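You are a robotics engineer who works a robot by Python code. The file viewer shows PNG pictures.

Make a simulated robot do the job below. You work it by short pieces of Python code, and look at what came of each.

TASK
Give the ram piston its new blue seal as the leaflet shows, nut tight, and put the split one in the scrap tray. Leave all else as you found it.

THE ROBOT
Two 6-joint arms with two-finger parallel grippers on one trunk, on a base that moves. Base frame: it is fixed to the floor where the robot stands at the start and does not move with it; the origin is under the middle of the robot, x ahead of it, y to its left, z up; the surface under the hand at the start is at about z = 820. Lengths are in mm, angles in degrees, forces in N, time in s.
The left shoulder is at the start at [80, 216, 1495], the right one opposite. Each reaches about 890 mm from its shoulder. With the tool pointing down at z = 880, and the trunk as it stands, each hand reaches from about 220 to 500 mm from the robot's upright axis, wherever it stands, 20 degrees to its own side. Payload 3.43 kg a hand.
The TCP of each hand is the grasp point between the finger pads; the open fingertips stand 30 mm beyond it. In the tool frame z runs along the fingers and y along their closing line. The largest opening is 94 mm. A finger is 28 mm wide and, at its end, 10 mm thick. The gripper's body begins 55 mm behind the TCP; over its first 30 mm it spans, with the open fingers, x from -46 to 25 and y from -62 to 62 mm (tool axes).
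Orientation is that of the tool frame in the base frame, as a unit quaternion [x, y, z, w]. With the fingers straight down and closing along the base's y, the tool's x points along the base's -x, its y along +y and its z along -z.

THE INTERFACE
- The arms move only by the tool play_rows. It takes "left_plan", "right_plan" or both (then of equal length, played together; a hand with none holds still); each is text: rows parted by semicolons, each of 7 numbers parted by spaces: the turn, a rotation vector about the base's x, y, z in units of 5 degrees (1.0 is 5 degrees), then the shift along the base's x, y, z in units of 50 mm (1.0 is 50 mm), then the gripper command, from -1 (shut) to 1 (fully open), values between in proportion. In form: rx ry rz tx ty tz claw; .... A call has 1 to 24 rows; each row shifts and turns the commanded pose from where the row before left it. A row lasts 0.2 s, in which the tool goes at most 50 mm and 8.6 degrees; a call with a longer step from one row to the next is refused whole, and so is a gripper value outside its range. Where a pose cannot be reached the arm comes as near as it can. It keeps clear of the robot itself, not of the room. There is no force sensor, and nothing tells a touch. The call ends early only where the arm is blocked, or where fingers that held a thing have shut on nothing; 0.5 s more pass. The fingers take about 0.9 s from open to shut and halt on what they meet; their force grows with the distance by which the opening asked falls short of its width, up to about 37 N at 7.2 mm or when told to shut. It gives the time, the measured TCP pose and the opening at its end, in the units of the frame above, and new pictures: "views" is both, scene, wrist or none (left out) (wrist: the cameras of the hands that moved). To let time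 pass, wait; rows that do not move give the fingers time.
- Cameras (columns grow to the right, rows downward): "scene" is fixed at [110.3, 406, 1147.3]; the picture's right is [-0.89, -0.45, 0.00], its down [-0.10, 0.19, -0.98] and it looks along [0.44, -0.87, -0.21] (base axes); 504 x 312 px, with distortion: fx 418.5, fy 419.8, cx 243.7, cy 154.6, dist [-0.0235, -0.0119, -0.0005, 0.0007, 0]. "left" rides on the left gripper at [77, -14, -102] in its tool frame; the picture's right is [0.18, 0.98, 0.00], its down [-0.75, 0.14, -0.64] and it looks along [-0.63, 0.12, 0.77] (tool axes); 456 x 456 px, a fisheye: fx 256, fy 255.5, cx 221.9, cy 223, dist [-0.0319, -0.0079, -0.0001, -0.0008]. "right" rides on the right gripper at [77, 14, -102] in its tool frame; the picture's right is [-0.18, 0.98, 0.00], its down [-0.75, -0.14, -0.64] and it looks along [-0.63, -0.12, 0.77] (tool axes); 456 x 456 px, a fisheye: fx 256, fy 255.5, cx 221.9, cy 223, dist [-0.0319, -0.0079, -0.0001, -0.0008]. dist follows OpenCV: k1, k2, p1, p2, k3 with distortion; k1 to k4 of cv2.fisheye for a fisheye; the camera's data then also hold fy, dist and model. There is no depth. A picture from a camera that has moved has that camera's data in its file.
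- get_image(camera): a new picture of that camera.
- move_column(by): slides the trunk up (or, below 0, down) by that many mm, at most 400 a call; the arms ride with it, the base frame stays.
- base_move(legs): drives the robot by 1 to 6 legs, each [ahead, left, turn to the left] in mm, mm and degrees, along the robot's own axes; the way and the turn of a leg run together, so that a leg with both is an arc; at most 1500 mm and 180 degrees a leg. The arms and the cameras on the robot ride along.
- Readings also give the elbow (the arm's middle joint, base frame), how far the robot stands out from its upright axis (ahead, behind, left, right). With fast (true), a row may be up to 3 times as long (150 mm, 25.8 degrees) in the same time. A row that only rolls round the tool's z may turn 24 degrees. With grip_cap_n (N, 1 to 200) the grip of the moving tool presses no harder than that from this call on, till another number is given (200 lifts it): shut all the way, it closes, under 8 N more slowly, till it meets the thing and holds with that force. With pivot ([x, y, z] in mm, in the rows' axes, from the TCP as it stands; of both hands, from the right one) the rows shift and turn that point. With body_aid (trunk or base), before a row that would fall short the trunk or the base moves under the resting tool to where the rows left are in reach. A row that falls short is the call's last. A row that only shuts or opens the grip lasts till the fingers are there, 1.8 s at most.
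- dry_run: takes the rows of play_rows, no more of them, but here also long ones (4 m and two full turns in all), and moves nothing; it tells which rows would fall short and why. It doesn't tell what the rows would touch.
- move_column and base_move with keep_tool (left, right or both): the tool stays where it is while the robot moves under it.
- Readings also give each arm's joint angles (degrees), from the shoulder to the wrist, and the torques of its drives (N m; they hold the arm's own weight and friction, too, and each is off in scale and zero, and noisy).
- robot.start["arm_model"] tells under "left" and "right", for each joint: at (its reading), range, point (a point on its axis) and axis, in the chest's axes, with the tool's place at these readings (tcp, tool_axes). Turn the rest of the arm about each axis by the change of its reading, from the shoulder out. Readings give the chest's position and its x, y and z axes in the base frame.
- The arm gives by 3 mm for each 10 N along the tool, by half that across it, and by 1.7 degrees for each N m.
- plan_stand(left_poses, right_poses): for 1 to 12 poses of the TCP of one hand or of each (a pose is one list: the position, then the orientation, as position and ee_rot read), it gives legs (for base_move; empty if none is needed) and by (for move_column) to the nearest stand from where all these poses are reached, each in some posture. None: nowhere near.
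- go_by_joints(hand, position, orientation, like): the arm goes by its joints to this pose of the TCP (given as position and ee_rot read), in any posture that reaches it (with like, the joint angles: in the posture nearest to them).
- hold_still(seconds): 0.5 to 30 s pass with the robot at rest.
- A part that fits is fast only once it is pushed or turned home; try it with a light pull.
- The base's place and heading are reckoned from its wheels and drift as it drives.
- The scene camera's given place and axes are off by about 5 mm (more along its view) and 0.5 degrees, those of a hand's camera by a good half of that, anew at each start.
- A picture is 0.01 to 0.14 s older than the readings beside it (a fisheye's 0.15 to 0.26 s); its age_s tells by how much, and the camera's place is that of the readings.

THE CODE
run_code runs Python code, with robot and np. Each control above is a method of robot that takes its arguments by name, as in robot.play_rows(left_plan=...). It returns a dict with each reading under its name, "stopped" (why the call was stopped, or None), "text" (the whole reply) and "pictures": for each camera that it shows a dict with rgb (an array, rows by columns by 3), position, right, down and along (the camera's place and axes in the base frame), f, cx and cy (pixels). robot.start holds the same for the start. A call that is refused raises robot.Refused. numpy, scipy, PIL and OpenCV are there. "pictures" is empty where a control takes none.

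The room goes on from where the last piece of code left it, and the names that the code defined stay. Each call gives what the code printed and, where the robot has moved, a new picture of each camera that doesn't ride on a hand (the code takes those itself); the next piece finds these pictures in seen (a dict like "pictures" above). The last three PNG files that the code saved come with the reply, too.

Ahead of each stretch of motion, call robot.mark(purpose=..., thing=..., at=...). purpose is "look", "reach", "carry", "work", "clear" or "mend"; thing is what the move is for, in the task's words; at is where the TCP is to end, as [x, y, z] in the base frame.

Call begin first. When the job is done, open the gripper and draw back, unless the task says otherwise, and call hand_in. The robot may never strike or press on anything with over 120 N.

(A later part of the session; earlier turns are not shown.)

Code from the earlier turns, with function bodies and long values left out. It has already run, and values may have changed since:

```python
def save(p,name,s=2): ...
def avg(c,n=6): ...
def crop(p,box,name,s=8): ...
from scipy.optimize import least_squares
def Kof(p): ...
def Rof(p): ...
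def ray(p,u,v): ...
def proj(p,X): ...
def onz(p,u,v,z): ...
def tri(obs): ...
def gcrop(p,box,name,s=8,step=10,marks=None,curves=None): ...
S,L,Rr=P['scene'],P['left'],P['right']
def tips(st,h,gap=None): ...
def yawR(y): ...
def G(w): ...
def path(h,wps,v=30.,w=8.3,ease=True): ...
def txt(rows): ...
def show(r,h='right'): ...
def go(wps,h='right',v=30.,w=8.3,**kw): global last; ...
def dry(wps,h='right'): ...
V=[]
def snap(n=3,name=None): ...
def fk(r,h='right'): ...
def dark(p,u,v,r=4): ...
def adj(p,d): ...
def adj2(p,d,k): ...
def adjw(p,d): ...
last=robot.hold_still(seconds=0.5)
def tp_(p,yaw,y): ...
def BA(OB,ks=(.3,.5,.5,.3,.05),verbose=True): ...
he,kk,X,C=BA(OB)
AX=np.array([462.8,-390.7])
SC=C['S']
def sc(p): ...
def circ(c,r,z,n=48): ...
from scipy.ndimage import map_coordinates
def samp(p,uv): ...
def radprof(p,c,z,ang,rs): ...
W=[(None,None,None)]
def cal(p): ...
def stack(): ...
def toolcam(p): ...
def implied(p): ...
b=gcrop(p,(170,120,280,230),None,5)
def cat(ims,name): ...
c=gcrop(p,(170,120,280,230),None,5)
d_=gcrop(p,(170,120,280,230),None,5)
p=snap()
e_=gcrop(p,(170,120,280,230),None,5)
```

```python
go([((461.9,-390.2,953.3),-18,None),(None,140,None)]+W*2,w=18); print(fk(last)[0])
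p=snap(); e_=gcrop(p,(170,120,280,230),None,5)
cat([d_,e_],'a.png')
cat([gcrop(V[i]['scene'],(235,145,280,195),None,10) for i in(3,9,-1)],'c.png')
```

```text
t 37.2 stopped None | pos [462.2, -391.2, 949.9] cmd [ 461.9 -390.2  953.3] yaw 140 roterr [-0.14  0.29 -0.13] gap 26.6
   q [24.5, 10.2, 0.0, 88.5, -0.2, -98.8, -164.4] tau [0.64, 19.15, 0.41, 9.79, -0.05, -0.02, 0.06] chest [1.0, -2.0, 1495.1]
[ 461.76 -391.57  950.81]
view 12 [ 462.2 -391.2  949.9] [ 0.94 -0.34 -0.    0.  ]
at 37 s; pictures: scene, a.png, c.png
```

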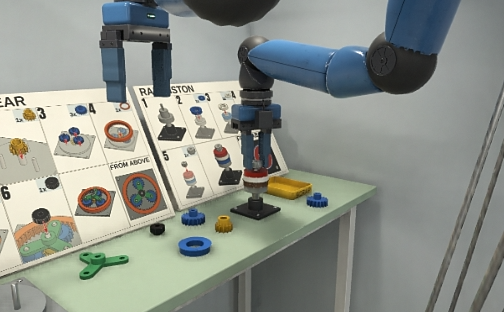

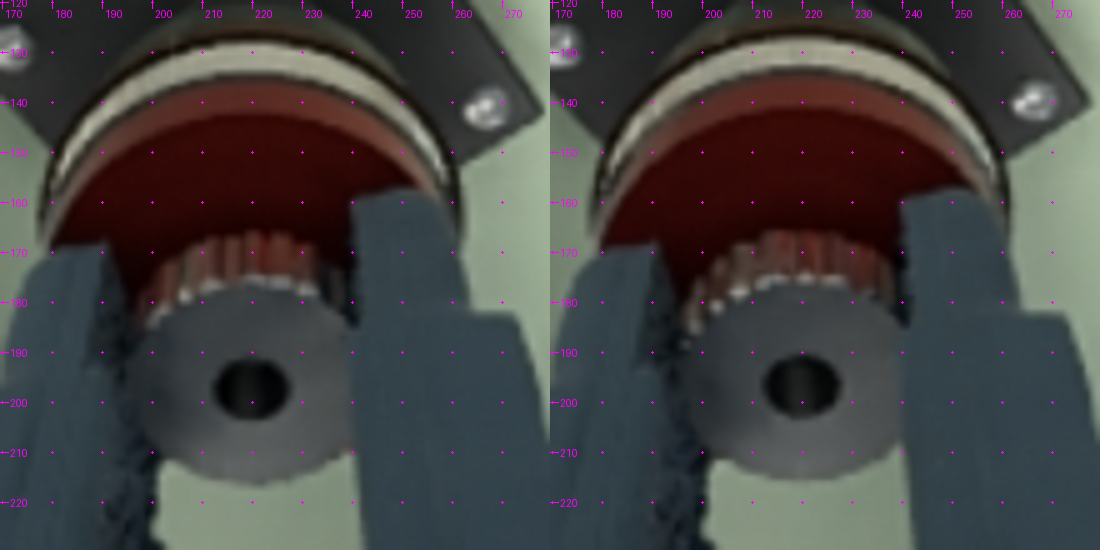

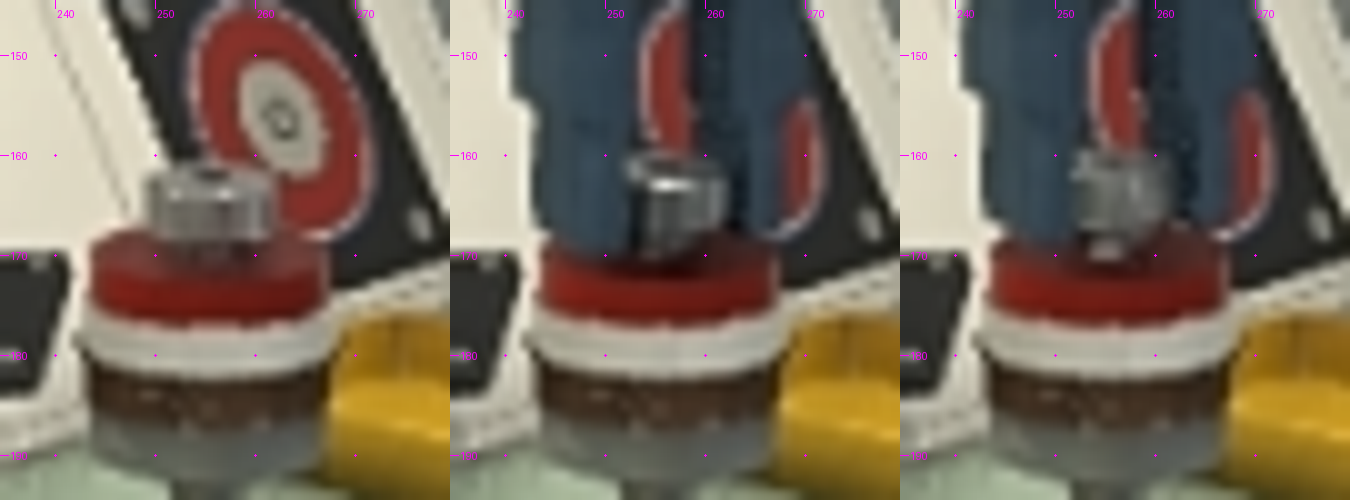

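```python
go([((461.9,-390.2,950),None,None),(None,None,G(42)),(None,-186,None),(None,None,-1)],w=23.5)
go([((461.9,-390.2,953.5),-178,None),(None,-26,None)]+W*2,w=18); print(fk(last)[0])
p=snap(); e_=gcrop(p,(170,120,280,230),None,5)
cat([c,e_],'a.png')
cat([gcrop(V[i]['scene'],(235,145,280,195),None,10) for i in(3,11,-1)],'c.png')
```

```text
t 42.0 stopped None | pos [461.8, -390.8, 950.1] cmd [ 461.9 -390.2  950. ] yaw -186 roterr [0.12 0.11 0.04] gap 27.0
   q [24.7, 10.3, 0.0, 88.2, 0.1, -98.6, 161.2] tau [1.06, 12.8, 0.51, 6.28, -0.28, 0.13, -0.02] chest [0.2, -0.2, 1495.1]
t 44.5 stopped None | pos [461.6, -390.3, 949.4] cmd [ 461.9 -390.2  953.5] yaw -26 roterr [0.16 0.2  0.12] gap 27.0
   q [24.7, 10.2, 0.0, 88.5, 0.1, -99.0, 1.3] tau [1.44, 19.05, 0.55, 9.37, -0.14, 0.34, 0.02] chest [1.7, -0.8, 1494.6]
[ 461.95 -390.75  950.64]
view 13 [ 461.6 -390.3  949.4] [ 0.22  0.97  0.   -0.  ]
at 45 s; pictures: scene, a.png, c.png
```

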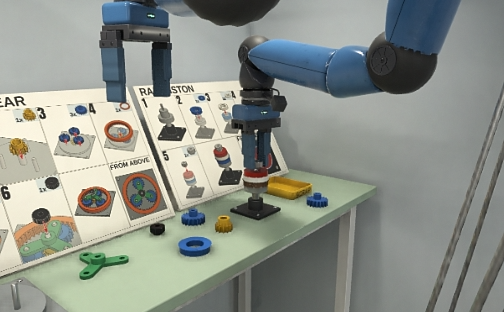

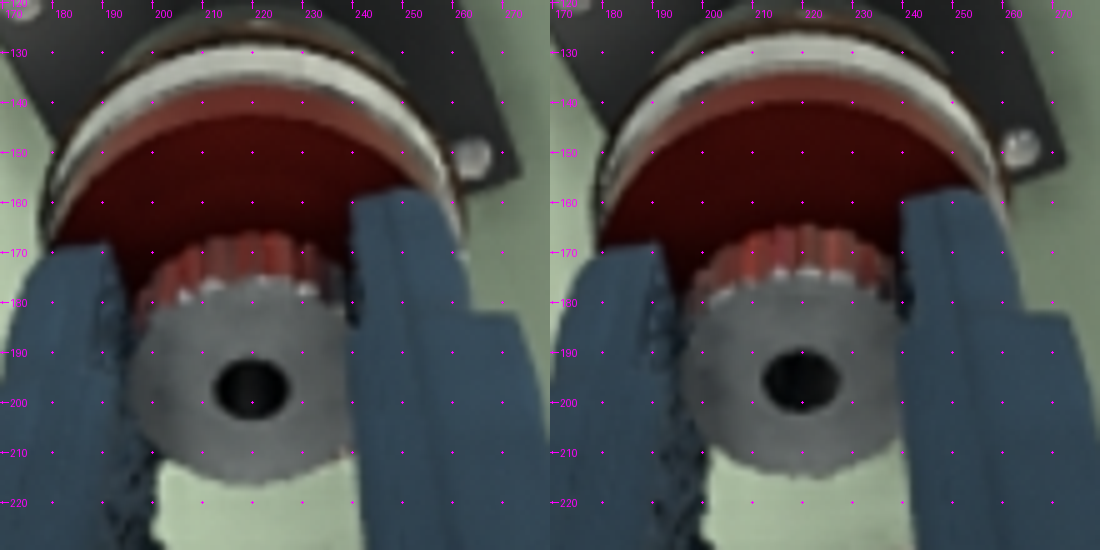

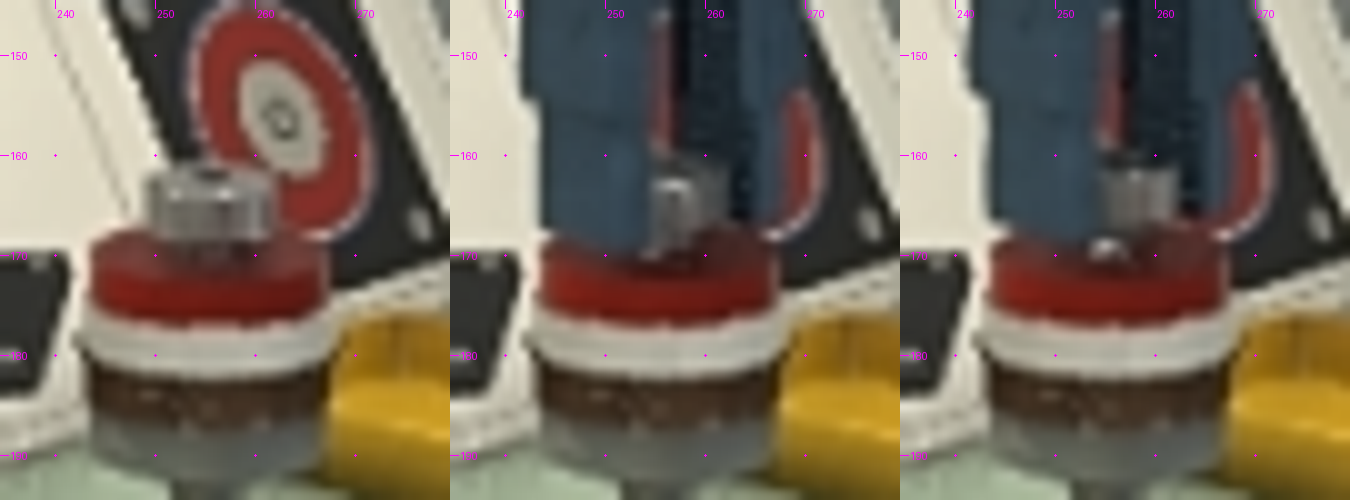

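```python
go([(None,140,None)]+W*2,w=18); print(fk(last)[0])
p=snap(); e_=gcrop(p,(170,120,280,230),None,5)
cat([d_,e_],'a.png')
cat([gcrop(V[i]['scene'],(235,145,280,195),None,10) for i in(3,12,-1)],'c.png')
```

```text
t 47.0 stopped None | pos [461.6, -391.6, 951.2] cmd [ 461.9 -390.2  953.5] yaw 140 roterr [-0.14  0.29  0.01] gap 27.0
   q [24.5, 10.2, 0.0, 88.5, -0.2, -98.9, -164.6] tau [0.79, 17.13, 0.6, 9.22, -0.21, 0.45, 0.0] chest [1.4, -0.6, 1494.6]
[ 462.1  -390.4   950.81]
view 14 [ 461.6 -391.6  951.2] [ 0.94 -0.34 -0.    0.  ]
at 47 s; pictures: scene, a.png, c.png
```

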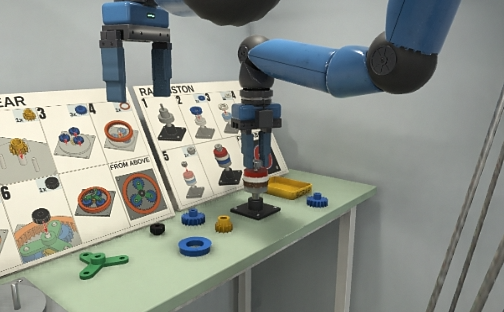

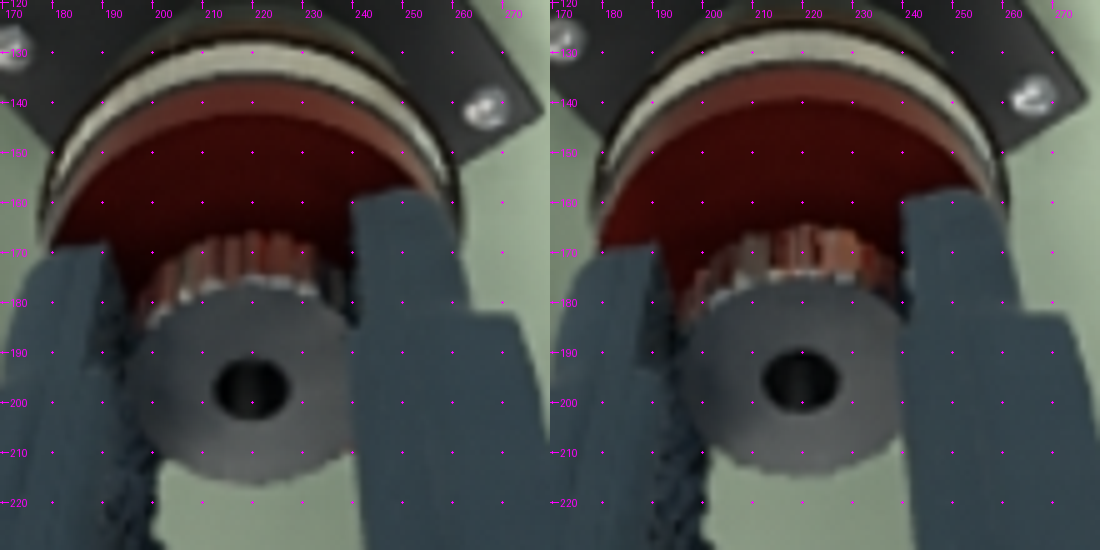

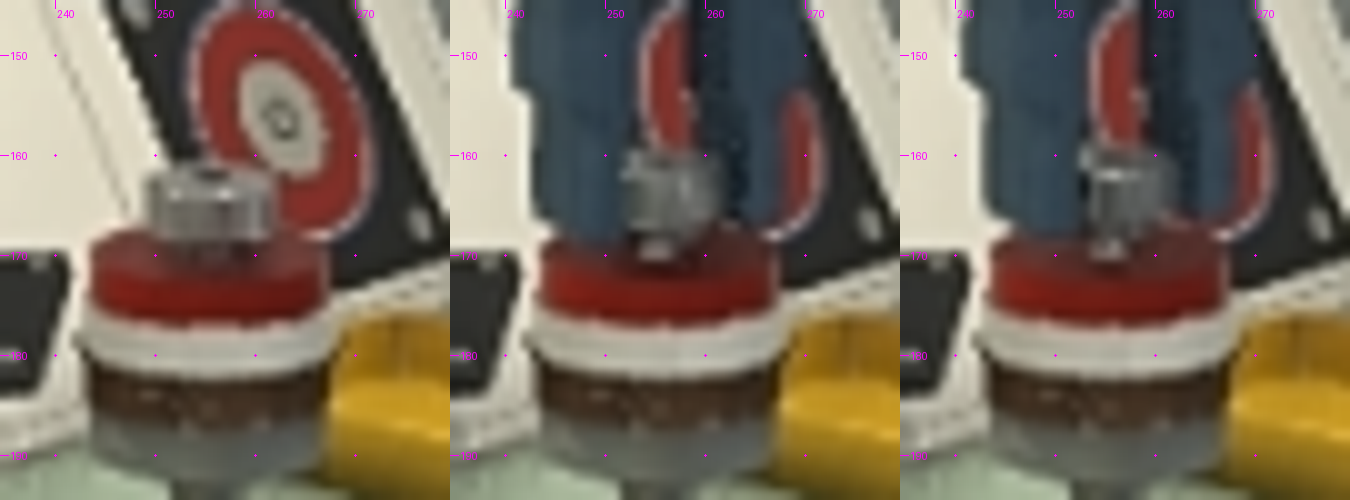

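```python
def edgefit(cam,c,r,z,angs,chan,sign,span=2.0,fit='xy',it=3,ret=False):
    """find radial edges around circle (c,r) in the plane z; fit centre (and radius)"""
    c=np.array(c,float)
    for _ in range(it):
        pts=[];ws=[]
        for a in angs:
            rs=np.arange(r-span,r+span,.05); pr=radprof(cam,c,z,a,rs); g=np.gradient(pr@np.array(chan))*sign if chan is not None else np.linalg.norm(np.gradient(pr,axis=0),axis=1)
            i=np.argmax(g)
            if 0<i<len(rs)-1: pts.append(c+rs[i]*np.array([np.cos(np.radians(a)),np.sin(np.radians(a))]))
        pts=np.array(pts)
        f=lambda x: np.linalg.norm(pts-x[:2],axis=1)-(x[2] if 'r' in fit else r)
        s=least_squares(f,[*c,r],loss='soft_l1',f_scale=.15); c=s.x[:2]; r=s.x[2] if 'r' in fit else r
    return np.array([*c,r,np.median(np.abs(s.fun)),len(pts)])
from scipy.ndimage import spline_filter
_sp={}
def samp(p,uv):
    k=id(p['rgb'])
    if k not in _sp: _sp[k]=(p['rgb'],[spline_filter(p['rgb'][...,j].astype(float)) for j in range(3)])
    return np.stack([map_coordinates(s,[uv[:,1],uv[:,0]],order=3,prefilter=False) for s in _sp[k][1]],1)
def rise(i):
    tc=toolcam(V[i]); z=V[i]['tp'][2]
    red=edgefit(tc,(0,0),25.6,z-912.5,np.arange(-60,50,5),(1,1,1),1,span=1.8)
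    h=edgefit(tc,(0,0),4.3,17.5,np.arange(0,360,15),(1,1,1),1,span=2.5,fit='xyr')
    # height at which the hole's ray passes over the red's centre
    o=tc['position']; t=(red[0]-o[0])/(h[0]-o[0]); zz=o[2]+t*(17.5-o[2])
    return red,h,z-zz
for i in range(4,15): print(i,V[i]['cmd']['yaw'],*rise(i))
```

```text
4 -186 [ 0.45  0.36 25.6   0.15 22.  ] [ 0.94  0.63  4.18  0.09 24.  ] 930.1276598201072
5 -186 [-0.6  -0.39 25.6   0.1  22.  ] [-0.74 -0.27  4.25  0.1  24.  ] 929.8204411819372
6 -26 [-0.5  -0.31 25.6   0.09 21.  ] [-0.83 -0.29  4.2   0.07 24.  ] 930.093856699628
7 140 [-0.35 -0.18 25.6   0.09 22.  ] [-0.8  -0.29  4.27  0.1  24.  ] 930.4880869260156
8 -26 [-1.61 -0.28 25.6   0.06 22.  ] [-2.84 -0.41  4.22  0.09 24.  ] 931.2368213193994
9 140 [-1.78 -0.47 25.6   0.11 22.  ] [-2.83 -0.41  4.24  0.08 24.  ] 932.0779080355954
10 140 [-1.77 -0.46 25.6   0.1  22.  ] [-2.83 -0.42  4.25  0.09 24.  ] 932.0786080407288
11 -26 [-1.26 -2.38 25.6   0.85 19.  ] [-2.46 -0.28  4.35  0.1  24.  ] 933.8110462174975
12 140 [-1.79 -0.45 25.6   0.13 22.  ] [-2.45 -0.3   4.31  0.08 24.  ] 933.3885635570557
13 -26 [-0.82 -0.19 25.6   0.05 21.  ] [-1.78 -0.34  4.3   0.1  24.  ] 933.3453849265806
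14 140 [-1.13 -0.39 25.6   0.12 22.  ] [-1.79 -0.4   4.27  0.11 24.  ] 934.6954483976087
at 47 s; pictures: none, as the robot has not moved
```

```python
A=(461.5,-390.2)
go([((*A,951.2),None,None),(None,None,G(42)),(None,-186,None),(None,None,-1)],w=23.5)
go([((*A,954.7),-178,None),(None,-26,None)]+W*2,w=18); print(fk(last)[0])
p=snap(); print(rise(-1))
if last['right_joint torques'][1]>14.5:
    go([(None,140,None)]+W*2,w=18); print(fk(last)[0]); p=snap(); print(rise(-1))
e_=gcrop(p,(170,120,280,230),None,5)
cat([e_]+[gcrop(V[i]['scene'],(235,145,280,195),None,10) for i in(14,-1)],'c.png')
```

```text
t 52.4 stopped None | pos [461.7, -391.7, 951.2] cmd [ 461.5 -390.2  951.2] yaw -186 roterr [ 0.23 -0.01 -0.3 ] gap 26.9
   q [24.7, 10.1, 0.0, 88.7, 0.2, -98.9, 161.6] tau [2.14, 14.04, 0.47, 7.69, -0.47, 0.08, -0.07] chest [1.8, -0.5, 1495.1]
t 55.6 stopped None | pos [462.0, -389.6, 956.3] cmd [ 461.5 -390.2  954.7] yaw -26 roterr [-0.14 -0.09 -0.35] gap 26.9
   q [24.5, 10.0, 0.0, 89.6, -0.1, -99.6, 1.8] tau [0.54, 12.35, 0.46, 6.51, -0.14, -0.07, 0.05] chest [0.8, -0.2, 1494.3]
[ 461.25 -389.52  955.35]
view 15 [ 462.  -389.6  956.3] [ 0.23  0.97 -0.    0.  ]
(array([-1.17, -0.56, 25.6 ,  0.1 , 22.  ]), array([-1.86, -0.44,  4.26,  0.09, 24.  ]), np.float64(939.8564645597388))
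at 56 s; pictures: scene, c.png
```

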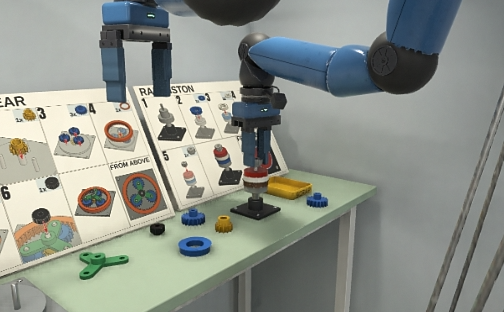

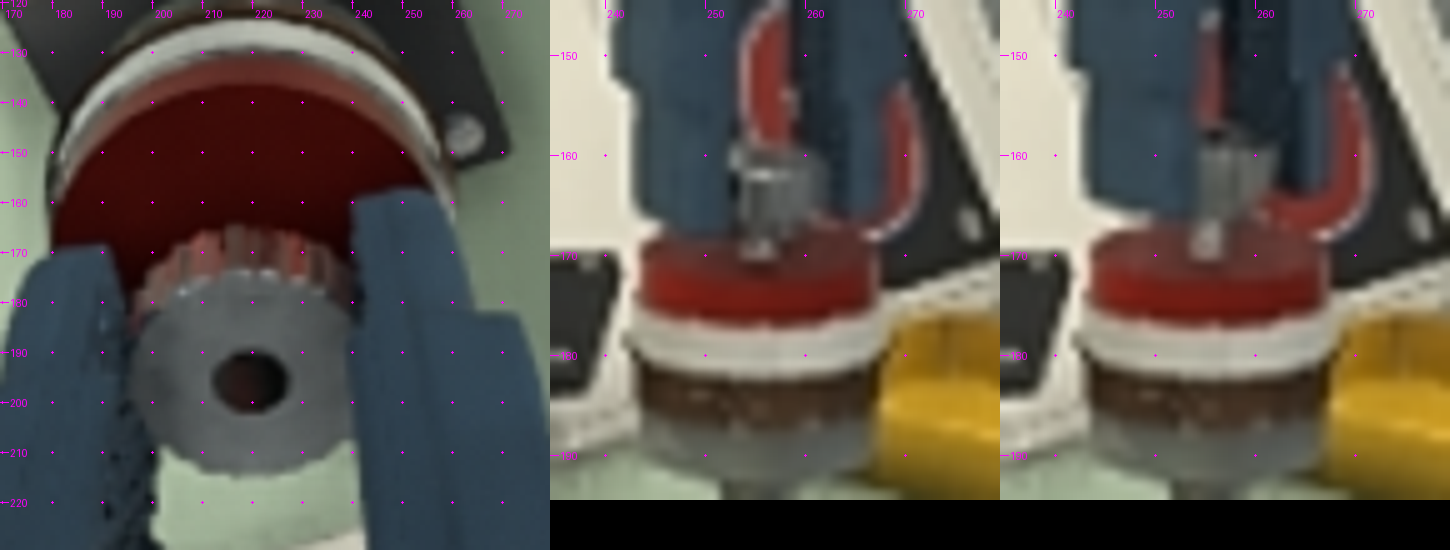

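```python
e1=np.array([.967,-.254]); e2=np.array([.254,.967])
PN=AX-85*e1-50*e2; PW=AX-80*e1+40*e2; PR=AX-78*e1+130*e2; Y0=-14.7
print(PN,PW,PR)
cat([gcrop(V[0],(20,45,50,75),None,12,5),gcrop(V[2],(395,200,425,230),None,12,5),gcrop(S,(360,172,390,202),None,12,5)],'a.png')
print(tri([(C[0],32.2,57.5),(C[2],408,215.3),(C['S'],376.3,186.3)]))
gcrop(C[0],(100,0,456,220),'b.png',4,0,curves=[circ(PN,14.3,819),circ(PW,28,819),circ(PR,26,819)])
gcrop(SC,(170,230,220,262),'c.png',20,curves=[circ(X['seal'],29.5,829.8),circ(X['seal'],26.5,818.5)])
dry([((*A,975),None,None),((*PN,900),Y0,None),((*PN,850),None,None),((*PW,850),None,None),((*PR,850),None,None),((*PR,960),None,None)])
```

```text
[ 367.91 -417.46] [ 395.6 -331.7] [ 420.39 -245.18]
(array([ 253.28, -708.81,  815.88]), [array([-0.7,  0.2]), array([-0.6, -0.3]), array([-0. , -0.1])])
every row is in reach
at 56 s; pictures: scene, a.png, b.png, c.png
```

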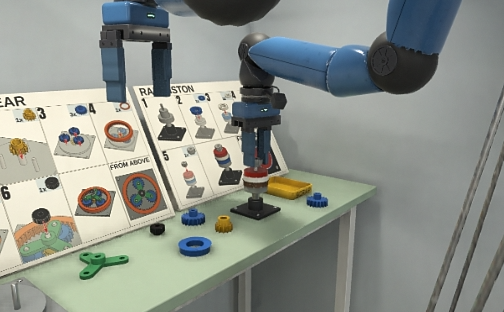

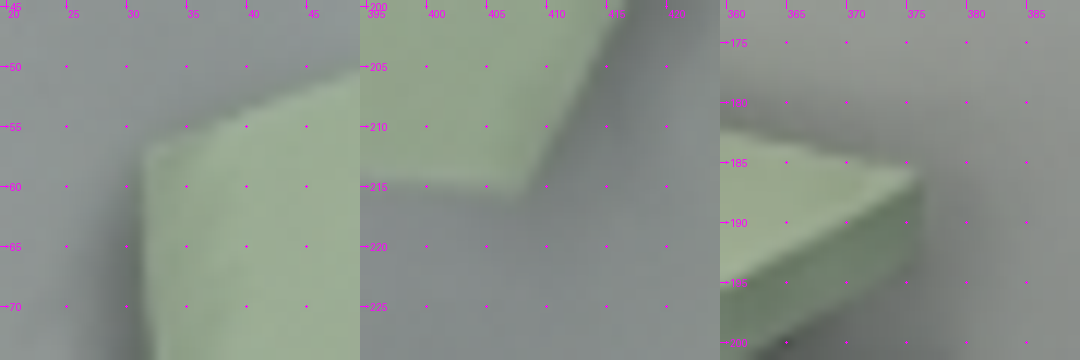

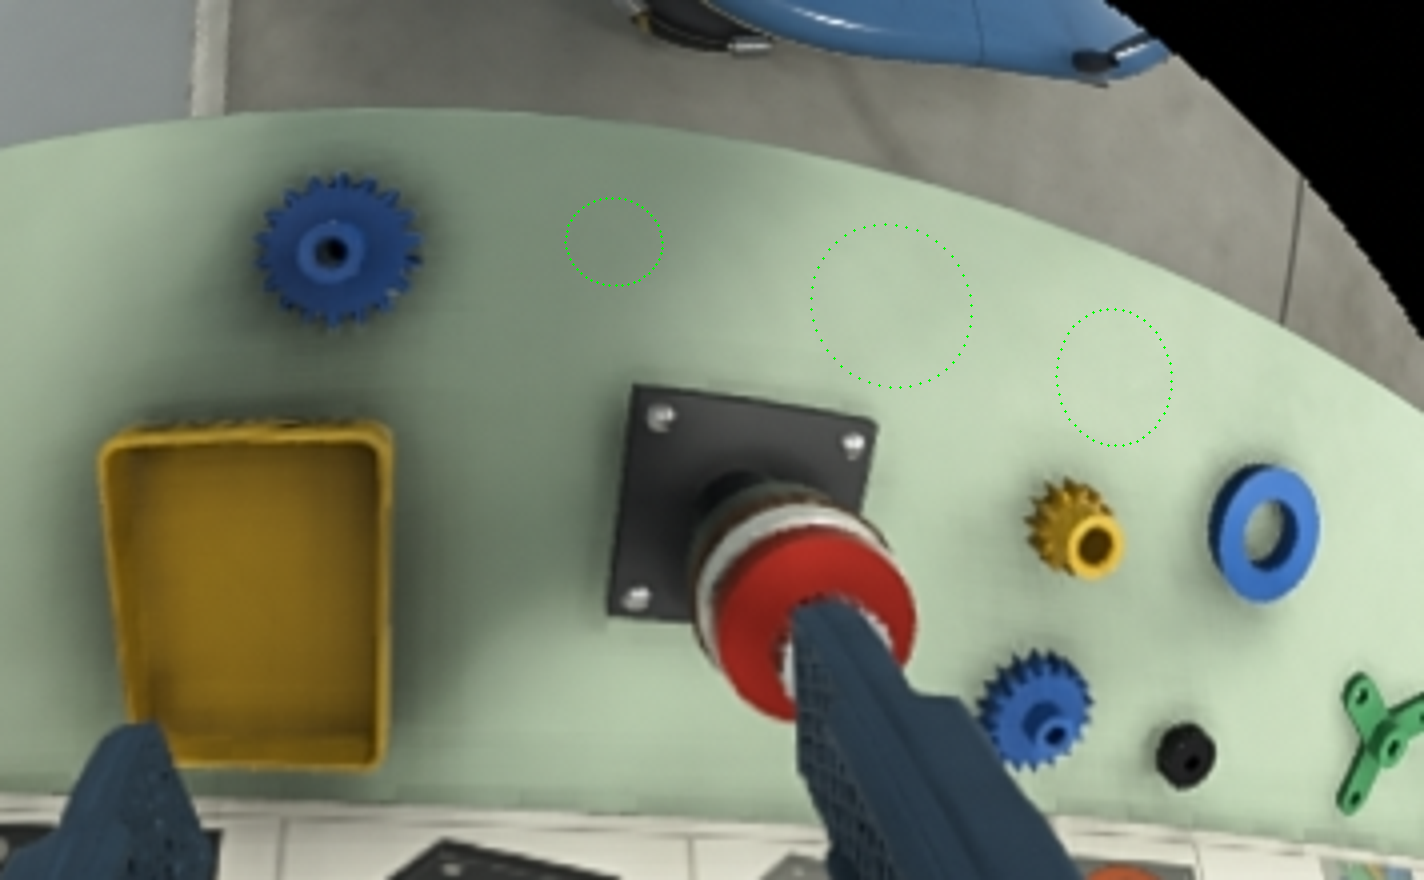

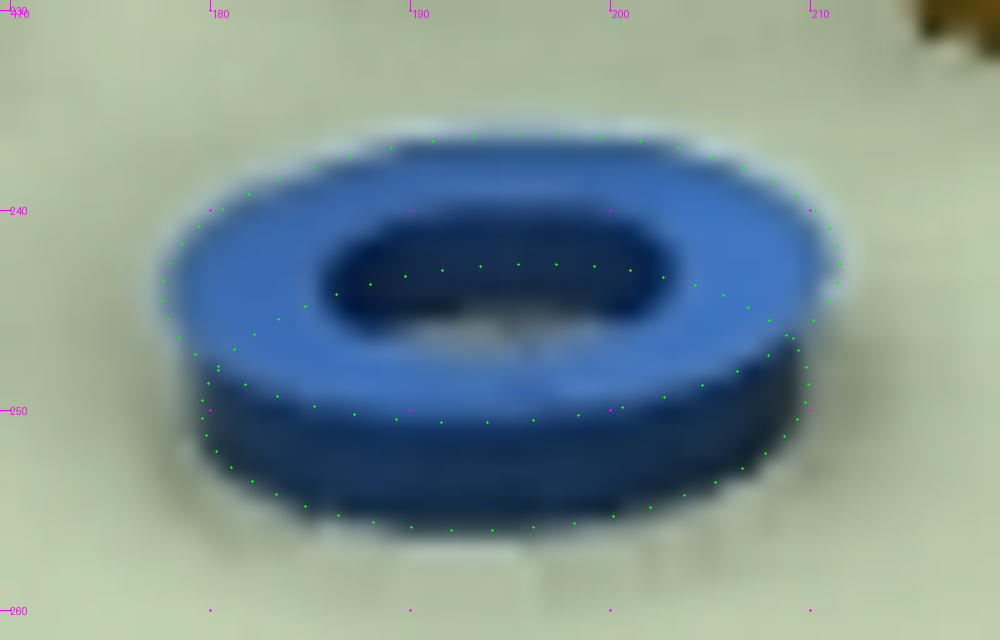

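```python
robot.mark(purpose='carry',thing='nut',at=[*PN,852])
go([((*A,974),None,None,10),((425,-401,974),-20,None,25),((385,-412.5,945),Y0,None,28),((*PN,895),None,None,28),((*PN,860),None,None,18),((*PN,851.5),None,None,4.5)]+W*2); print(fk(last)[0])
p=snap(name='a.png')
gcrop(sc(p['scene']),(235,150,335,230),'b.png',10,0);
```

```text
t 58.4 stopped None | pos [367.6, -417.6, 853.1] cmd [ 367.91 -417.46  851.5 ] yaw -14.7 roterr [ 0.13  0.1  -0.25] gap 26.9
   q [35.1, 0.7, 0.0, 82.4, 0.1, -83.2, -20.2] tau [0.79, 8.64, 0.52, 6.12, -0.11, -0.1, 0.04] chest [0.3, 0.1, 1494.3]
[ 368.19 -417.45  852.74]
view 16 [ 367.6 -417.6  853.1] [ 0.13  0.99  0.   -0.  ]
at 58 s; pictures: scene, a.png, b.png
```

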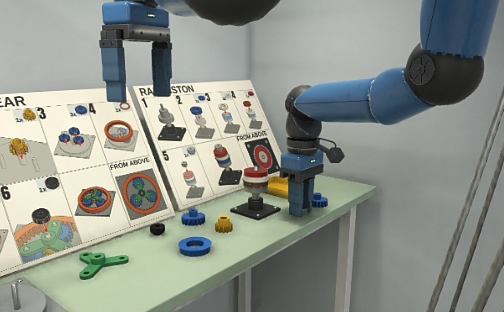

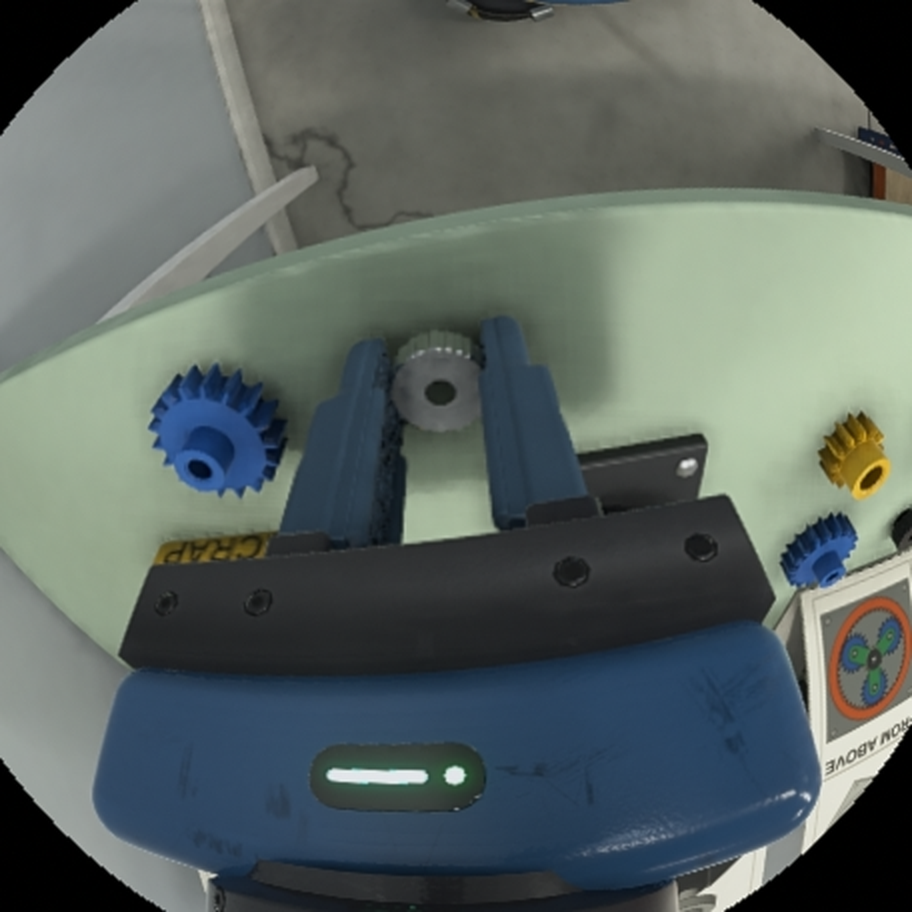

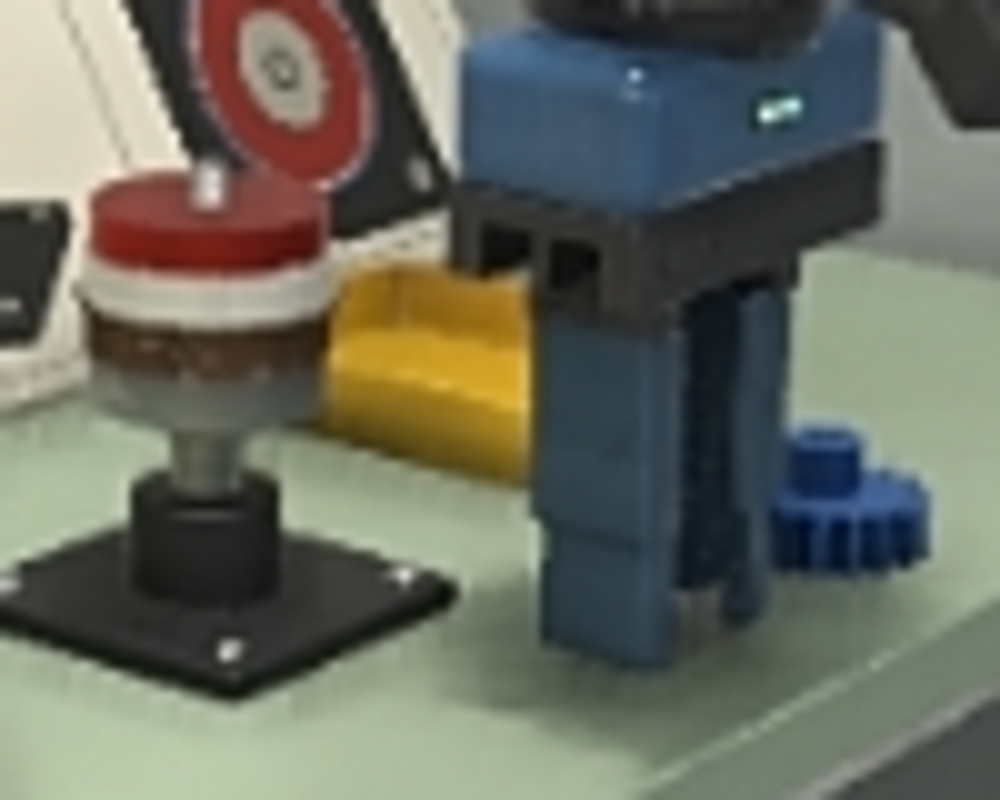

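```python
def force(r=None):
    r=r or last; q=r['right_joint angles']; t=r['right_joint torques']
    t4=6.5*np.cos(np.radians(q[1]+q[3]-95)); t2=t4+21.2*np.sin(np.radians(q[1]+5.9))
    p=np.array(r['right_position']); l2=np.hypot(p[0]-80,p[1]+216); e=np.array(r['right_elbow']); l4=np.hypot(*(p-e)[:2])
    return 'up-force on tool ~ %.1f / %.1f N'%((t2-t[1])/l2*1000,(t4-t[3])/l4*1000)
print(force())
go([((*PN,849.7),None,None)]+W); print(fk(last)[0],force())
```

```text
up-force on tool ~ 0.4 / 0.8 N
t 58.9 stopped None | pos [367.6, -417.5, 853.1] cmd [ 367.91 -417.46  849.7 ] yaw -14.7 roterr [-0.13 -0.1  -0.36] gap 26.9
   q [35.0, 0.7, 0.0, 82.4, 0.0, -83.0, -20.1] tau [0.57, 7.29, 0.51, 4.08, 0.12, -0.23, -0.01] chest [-0.3, 0.7, 1495.0]
[ 368.53 -417.27  853.71] up-force on tool ~ 4.3 / 7.4 N
at 59 s; pictures: scene
```

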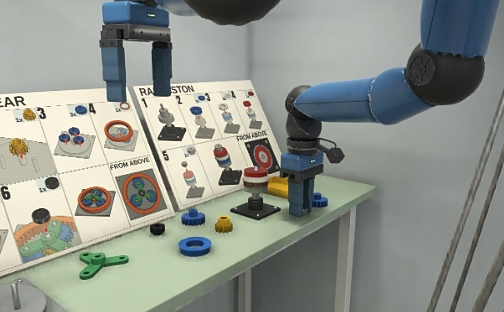

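```python
robot.mark(purpose='clear',thing='nut',at=[*PN,880])
go([(None,None,G(44)),((*PN,880),None,None,16)])
robot.mark(purpose='reach',thing='red cap',at=[*A,934.5])
go([((380,-414,935),None,G(68)),((420,-402,968),None,None,27),((*A,968),None,None,22),((*A,934.5),None,None,12)]+W*2); print(fk(last)[0],force())
p=snap(); tc=toolcam(p); zt=935.2
print(edgefit(tc,(0,0),25.6,zt-912.5,np.r_[-50:50:5,135:230:5],None,1,span=2.5,fit='xyr'))
gcrop(p,(150,110,300,250),'a.png',7)
gcrop(sc(p['scene']),(225,140,290,205),'b.png',14);
```

```text
t 60.5 stopped None | pos [368.4, -417.6, 880.8] cmd [ 367.91 -417.46  880.  ] yaw -14.7 roterr [ 0.    0.   -0.36] gap 43.8
   q [35.0, -0.4, 0.0, 88.7, 0.0, -88.3, -20.1] tau [0.69, 9.51, 0.51, 5.98, -0.13, -0.06, 0.02] chest [0.6, -1.2, 1494.5]
t 62.8 stopped None | pos [462.7, -390.3, 934.9] cmd [ 461.5 -390.2  934.5] yaw -14.7 roterr [ 0.    0.   -0.36] gap 68.0
   q [24.5, 10.1, 0.0, 86.0, 0.0, -96.0, -9.5] tau [1.07, 11.92, 0.49, 6.35, -0.16, -0.12, -0.02] chest [0.9, -1.2, 1494.5]
[ 462.69 -390.82  936.19] up-force on tool ~ 1.0 / 0.5 N
view 17 [ 462.7 -390.3  934.9] [0.13 0.99 0.   0.  ]
[-1.51 -1.23 26.17  0.06 38.  ]
at 63 s; pictures: scene, a.png, b.png
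```

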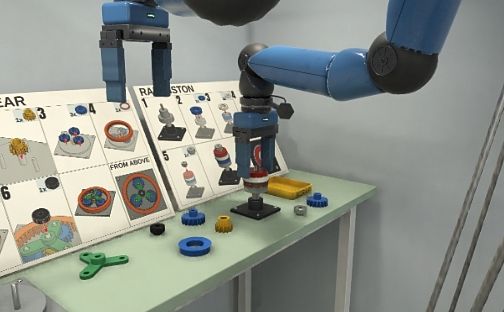

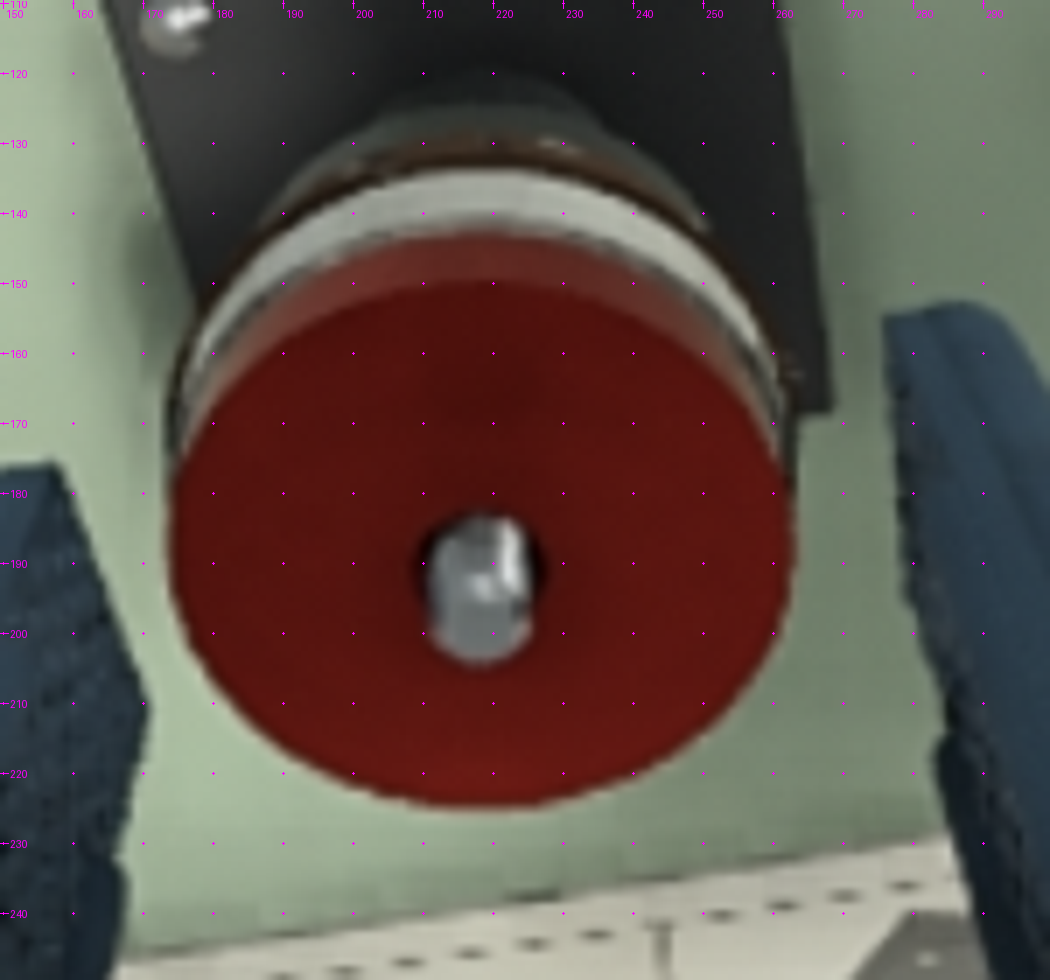

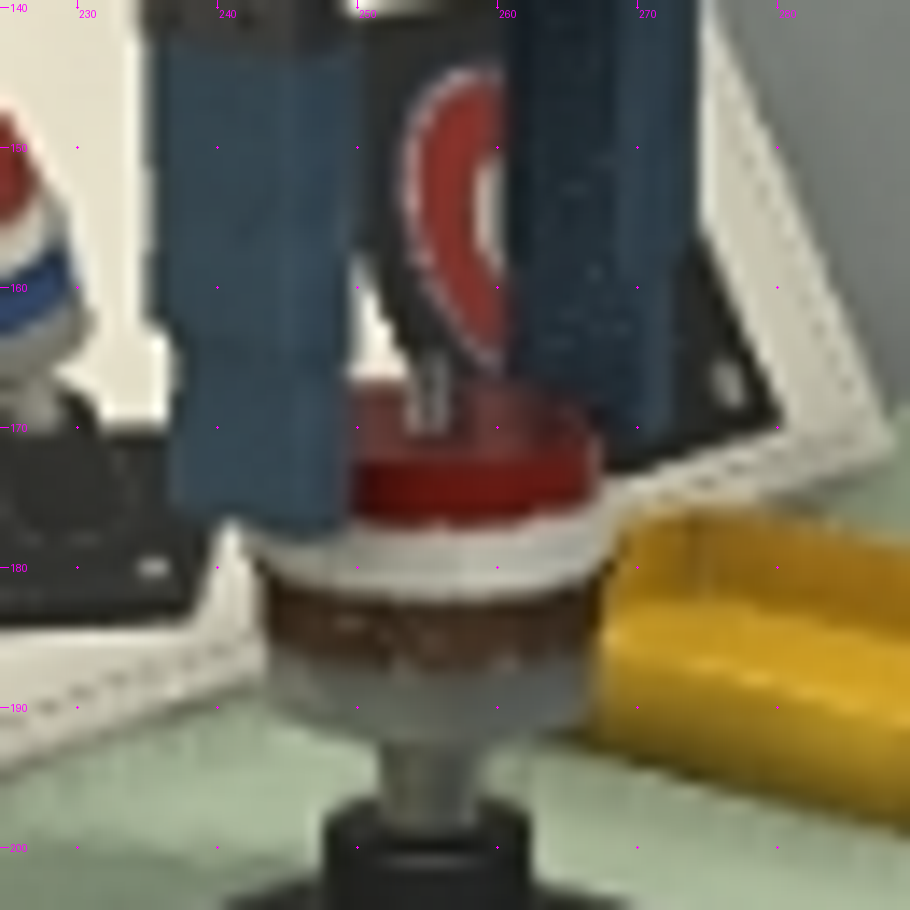

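```python
A=(461.4,-390.9)
go([((*A,934.2),None,-1)]+W*5); print(force())
p=snap(); RG=len(V)-1
a=gcrop(p,(150,110,300,250),None,5)
print(edgefit(toolcam(p),(0,0),26,22.4,np.r_[-50:50:5,135:230:5],None,1,span=2.5,fit='xyr'))
if 47<last['right_finger_gap']<53:
    robot.mark(purpose='carry',thing='red cap',at=[*PR,851])
    go([((*A,942),None,None,4),((*A,968),None,None,10)]+W); print(force())
    p=snap()
cat([a,gcrop(p,(150,110,300,250),None,5)],'a.png')
gcrop(sc(p['scene']),(225,140,290,205),'b.png',14);
```

```text
t 64.6 stopped None | pos [461.4, -391.2, 935.7] cmd [ 461.4 -390.9  934.2] yaw -14.7 roterr [ 0.    0.   -0.36] gap 50.8
   q [24.6, 10.1, 0.0, 85.8, 0.0, -96.0, -9.7] tau [0.81, 12.16, 0.62, 6.21, -0.14, -0.03, 0.01] chest [0.4, -1.1, 1494.5]
up-force on tool ~ 0.4 / 0.9 N
view 18 [ 461.4 -391.2  935.7] [0.13 0.99 0.   0.  ]
[ 0.49 -0.26 28.85  0.33 38.  ]
t 66.1 stopped None | pos [462.3, -390.7, 970.3] cmd [ 461.4 -390.9  968. ] yaw -14.7 roterr [ 0.    0.   -0.25] gap 50.8
   q [24.7, 10.4, 0.0, 91.7, 0.0, -102.1, -9.7] tau [1.18, 13.1, 0.29, 6.13, -0.1, -0.15, -0.03] chest [0.5, -1.1, 1494.5]
up-force on tool ~ -1.7 / 1.0 N
view 19 [ 462.3 -390.7  970.3] [0.13 0.99 0.   0.  ]
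at 66 s; pictures: scene, a.png, b.png
```

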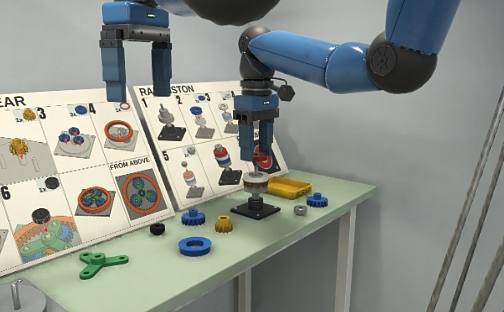

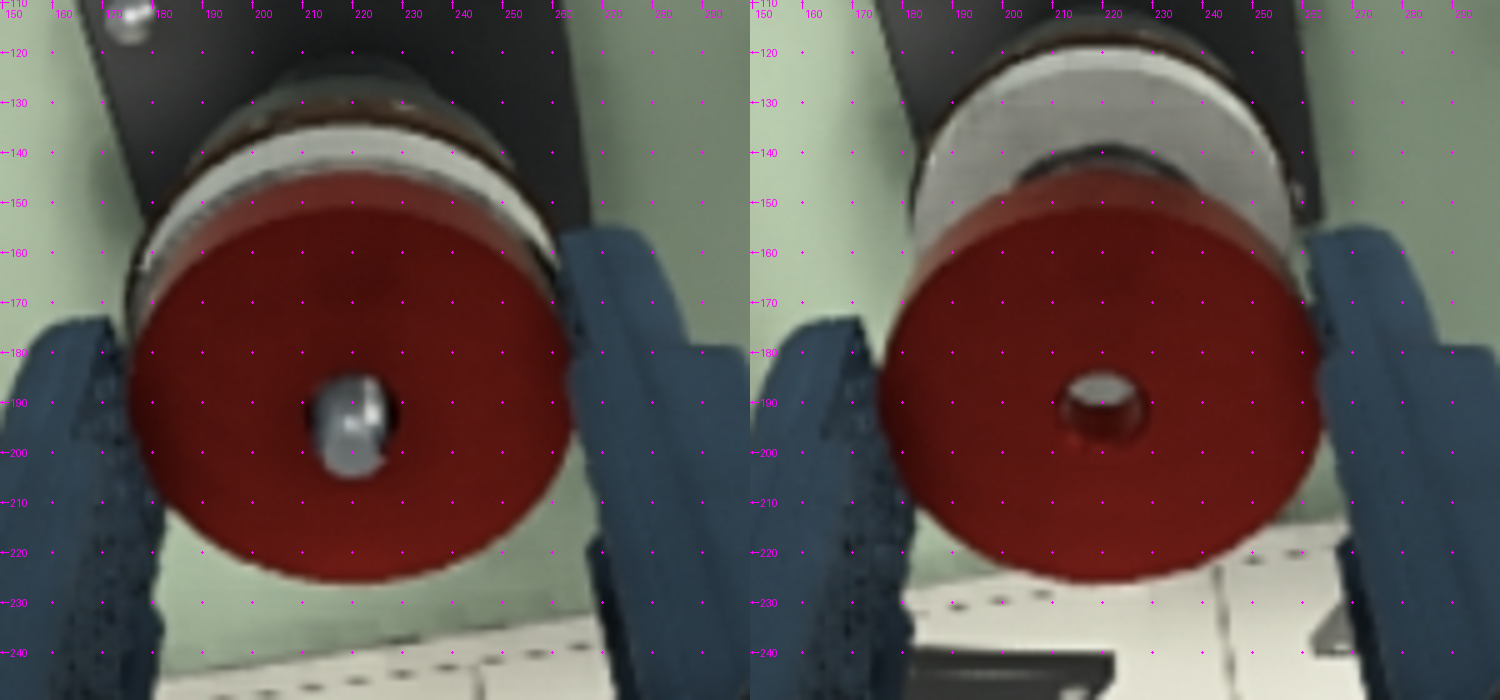

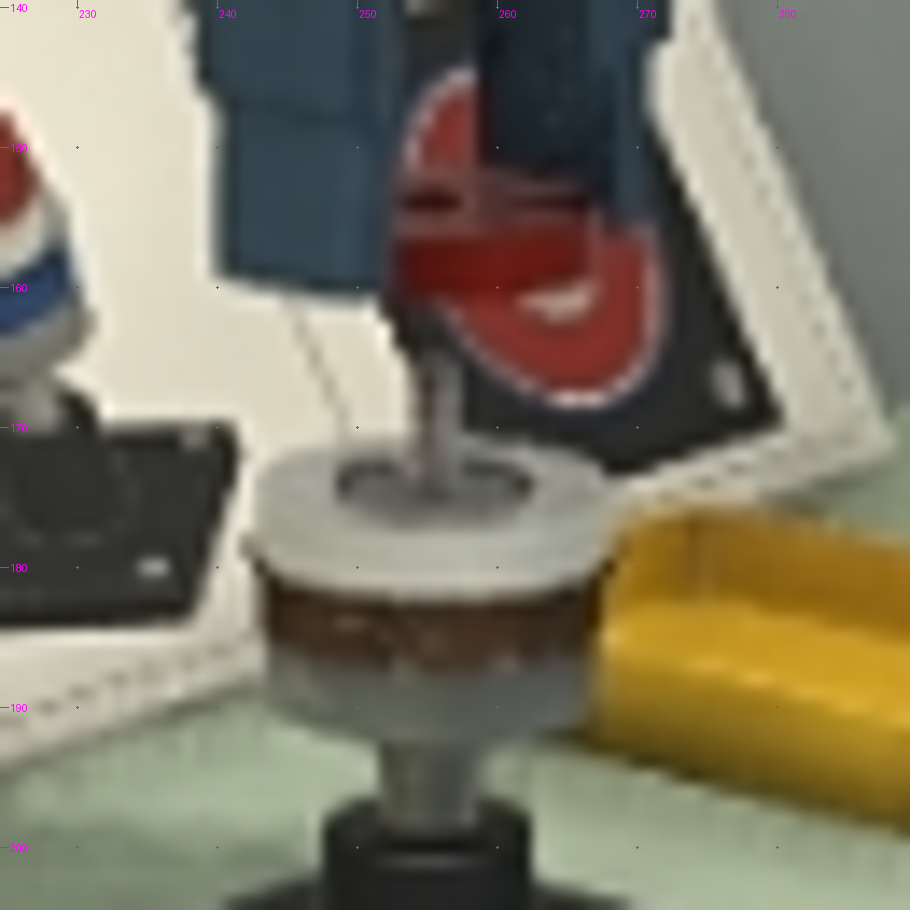

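```python
go([((445,-330,962),None,None,32),((425,-262,915),None,None,30),((*PR,880),None,None,22),((*PR,858),None,None,12),((*PR,849.3),None,None,4.5)]+W*2); print(fk(last)[0],force())
p=snap(name='a.png')
```

```text
t 68.8 stopped None | pos [420.6, -245.0, 851.3] cmd [ 420.39 -245.18  849.3 ] yaw -14.7 roterr [ 0.01  0.11 -0.25] gap 50.8
   q [5.1, -0.9, 0.0, 84.0, 0.0, -83.1, 9.9] tau [1.08, 8.03, 0.37, 5.54, -0.06, -0.26, -0.02] chest [0.3, -0.9, 1494.6]
[ 420.86 -246.8   852.01] up-force on tool ~ 0.5 / 2.7 N
view 20 [ 420.6 -245.   851.3] [ 0.13  0.99  0.   -0.  ]
at 69 s; pictures: scene, a.png
```

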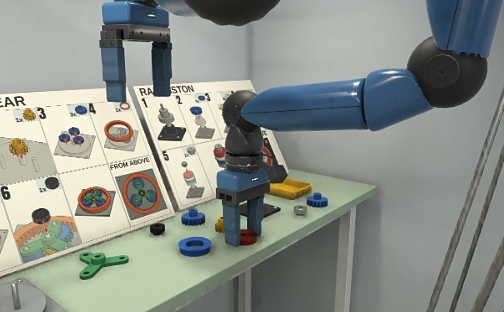

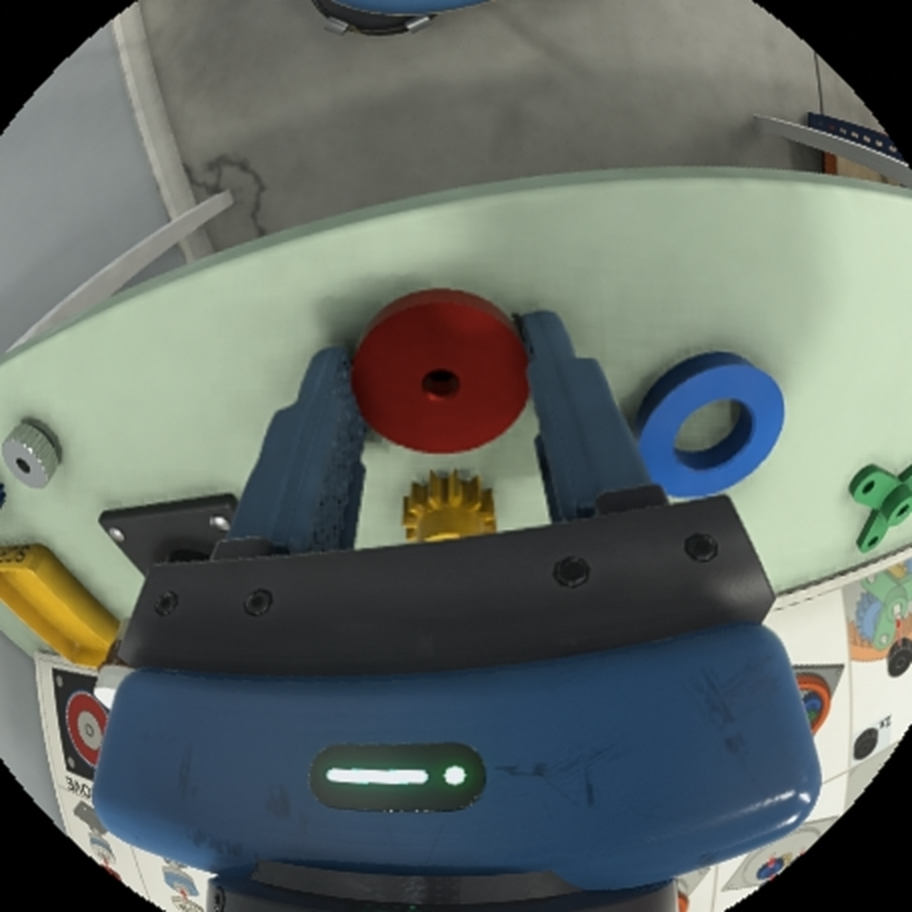

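```python
robot.mark(purpose='clear',thing='red cap',at=[*PR,880])
go([(None,None,G(66)),((*PR,880),None,None,16)])
robot.mark(purpose='reach',thing='white ring',at=[*A,924.5])
go([((424,-258,930),None,G(72)),((436,-300,968),None,None,30),((*A,968),None,None,32),((*A,924.3),None,None,12)]+W*2); print(fk(last)[0],force())
p=snap(); tc=toolcam(p); zt=925.2
print(edgefit(tc,(-1.5,-.4),28,zt-902,np.r_[-50:50:5,135:230:5],None,1,span=1.8,fit='xyr'))
gcrop(p,(150,110,300,250),'a.png',7)
gcrop(sc(p['scene']),(225,140,290,205),'b.png',14);
```

```text
t 70.5 stopped None | pos [418.4, -246.6, 880.5] cmd [ 420.39 -245.18  880.  ] yaw -14.7 roterr [ 0.01  0.11 -0.25] gap 65.8
   q [5.3, -1.9, 0.0, 90.3, 0.0, -88.5, 9.7] tau [0.43, 8.85, 0.47, 5.88, -0.12, -0.03, 0.02] chest [0.6, -1.2, 1494.5]
t 73.1 stopped None | pos [462.1, -390.3, 926.8] cmd [ 461.4 -390.9  924.3] yaw -14.7 roterr [ 0.01  0.11 -0.25] gap 72.2
   q [24.7, 10.2, 0.0, 84.1, 0.0, -94.4, -9.8] tau [0.93, 12.0, 0.43, 6.39, -0.11, -0.16, 0.02] chest [0.5, -1.0, 1494.5]
[ 461.52 -391.86  926.51] up-force on tool ~ 0.9 / 0.3 N
view 21 [ 462.1 -390.3  926.8] [ 0.13  0.99  0.   -0.  ]
[-2.98  0.19 28.    0.08 36.  ]
at 73 s; pictures: scene, a.png, b.png
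```

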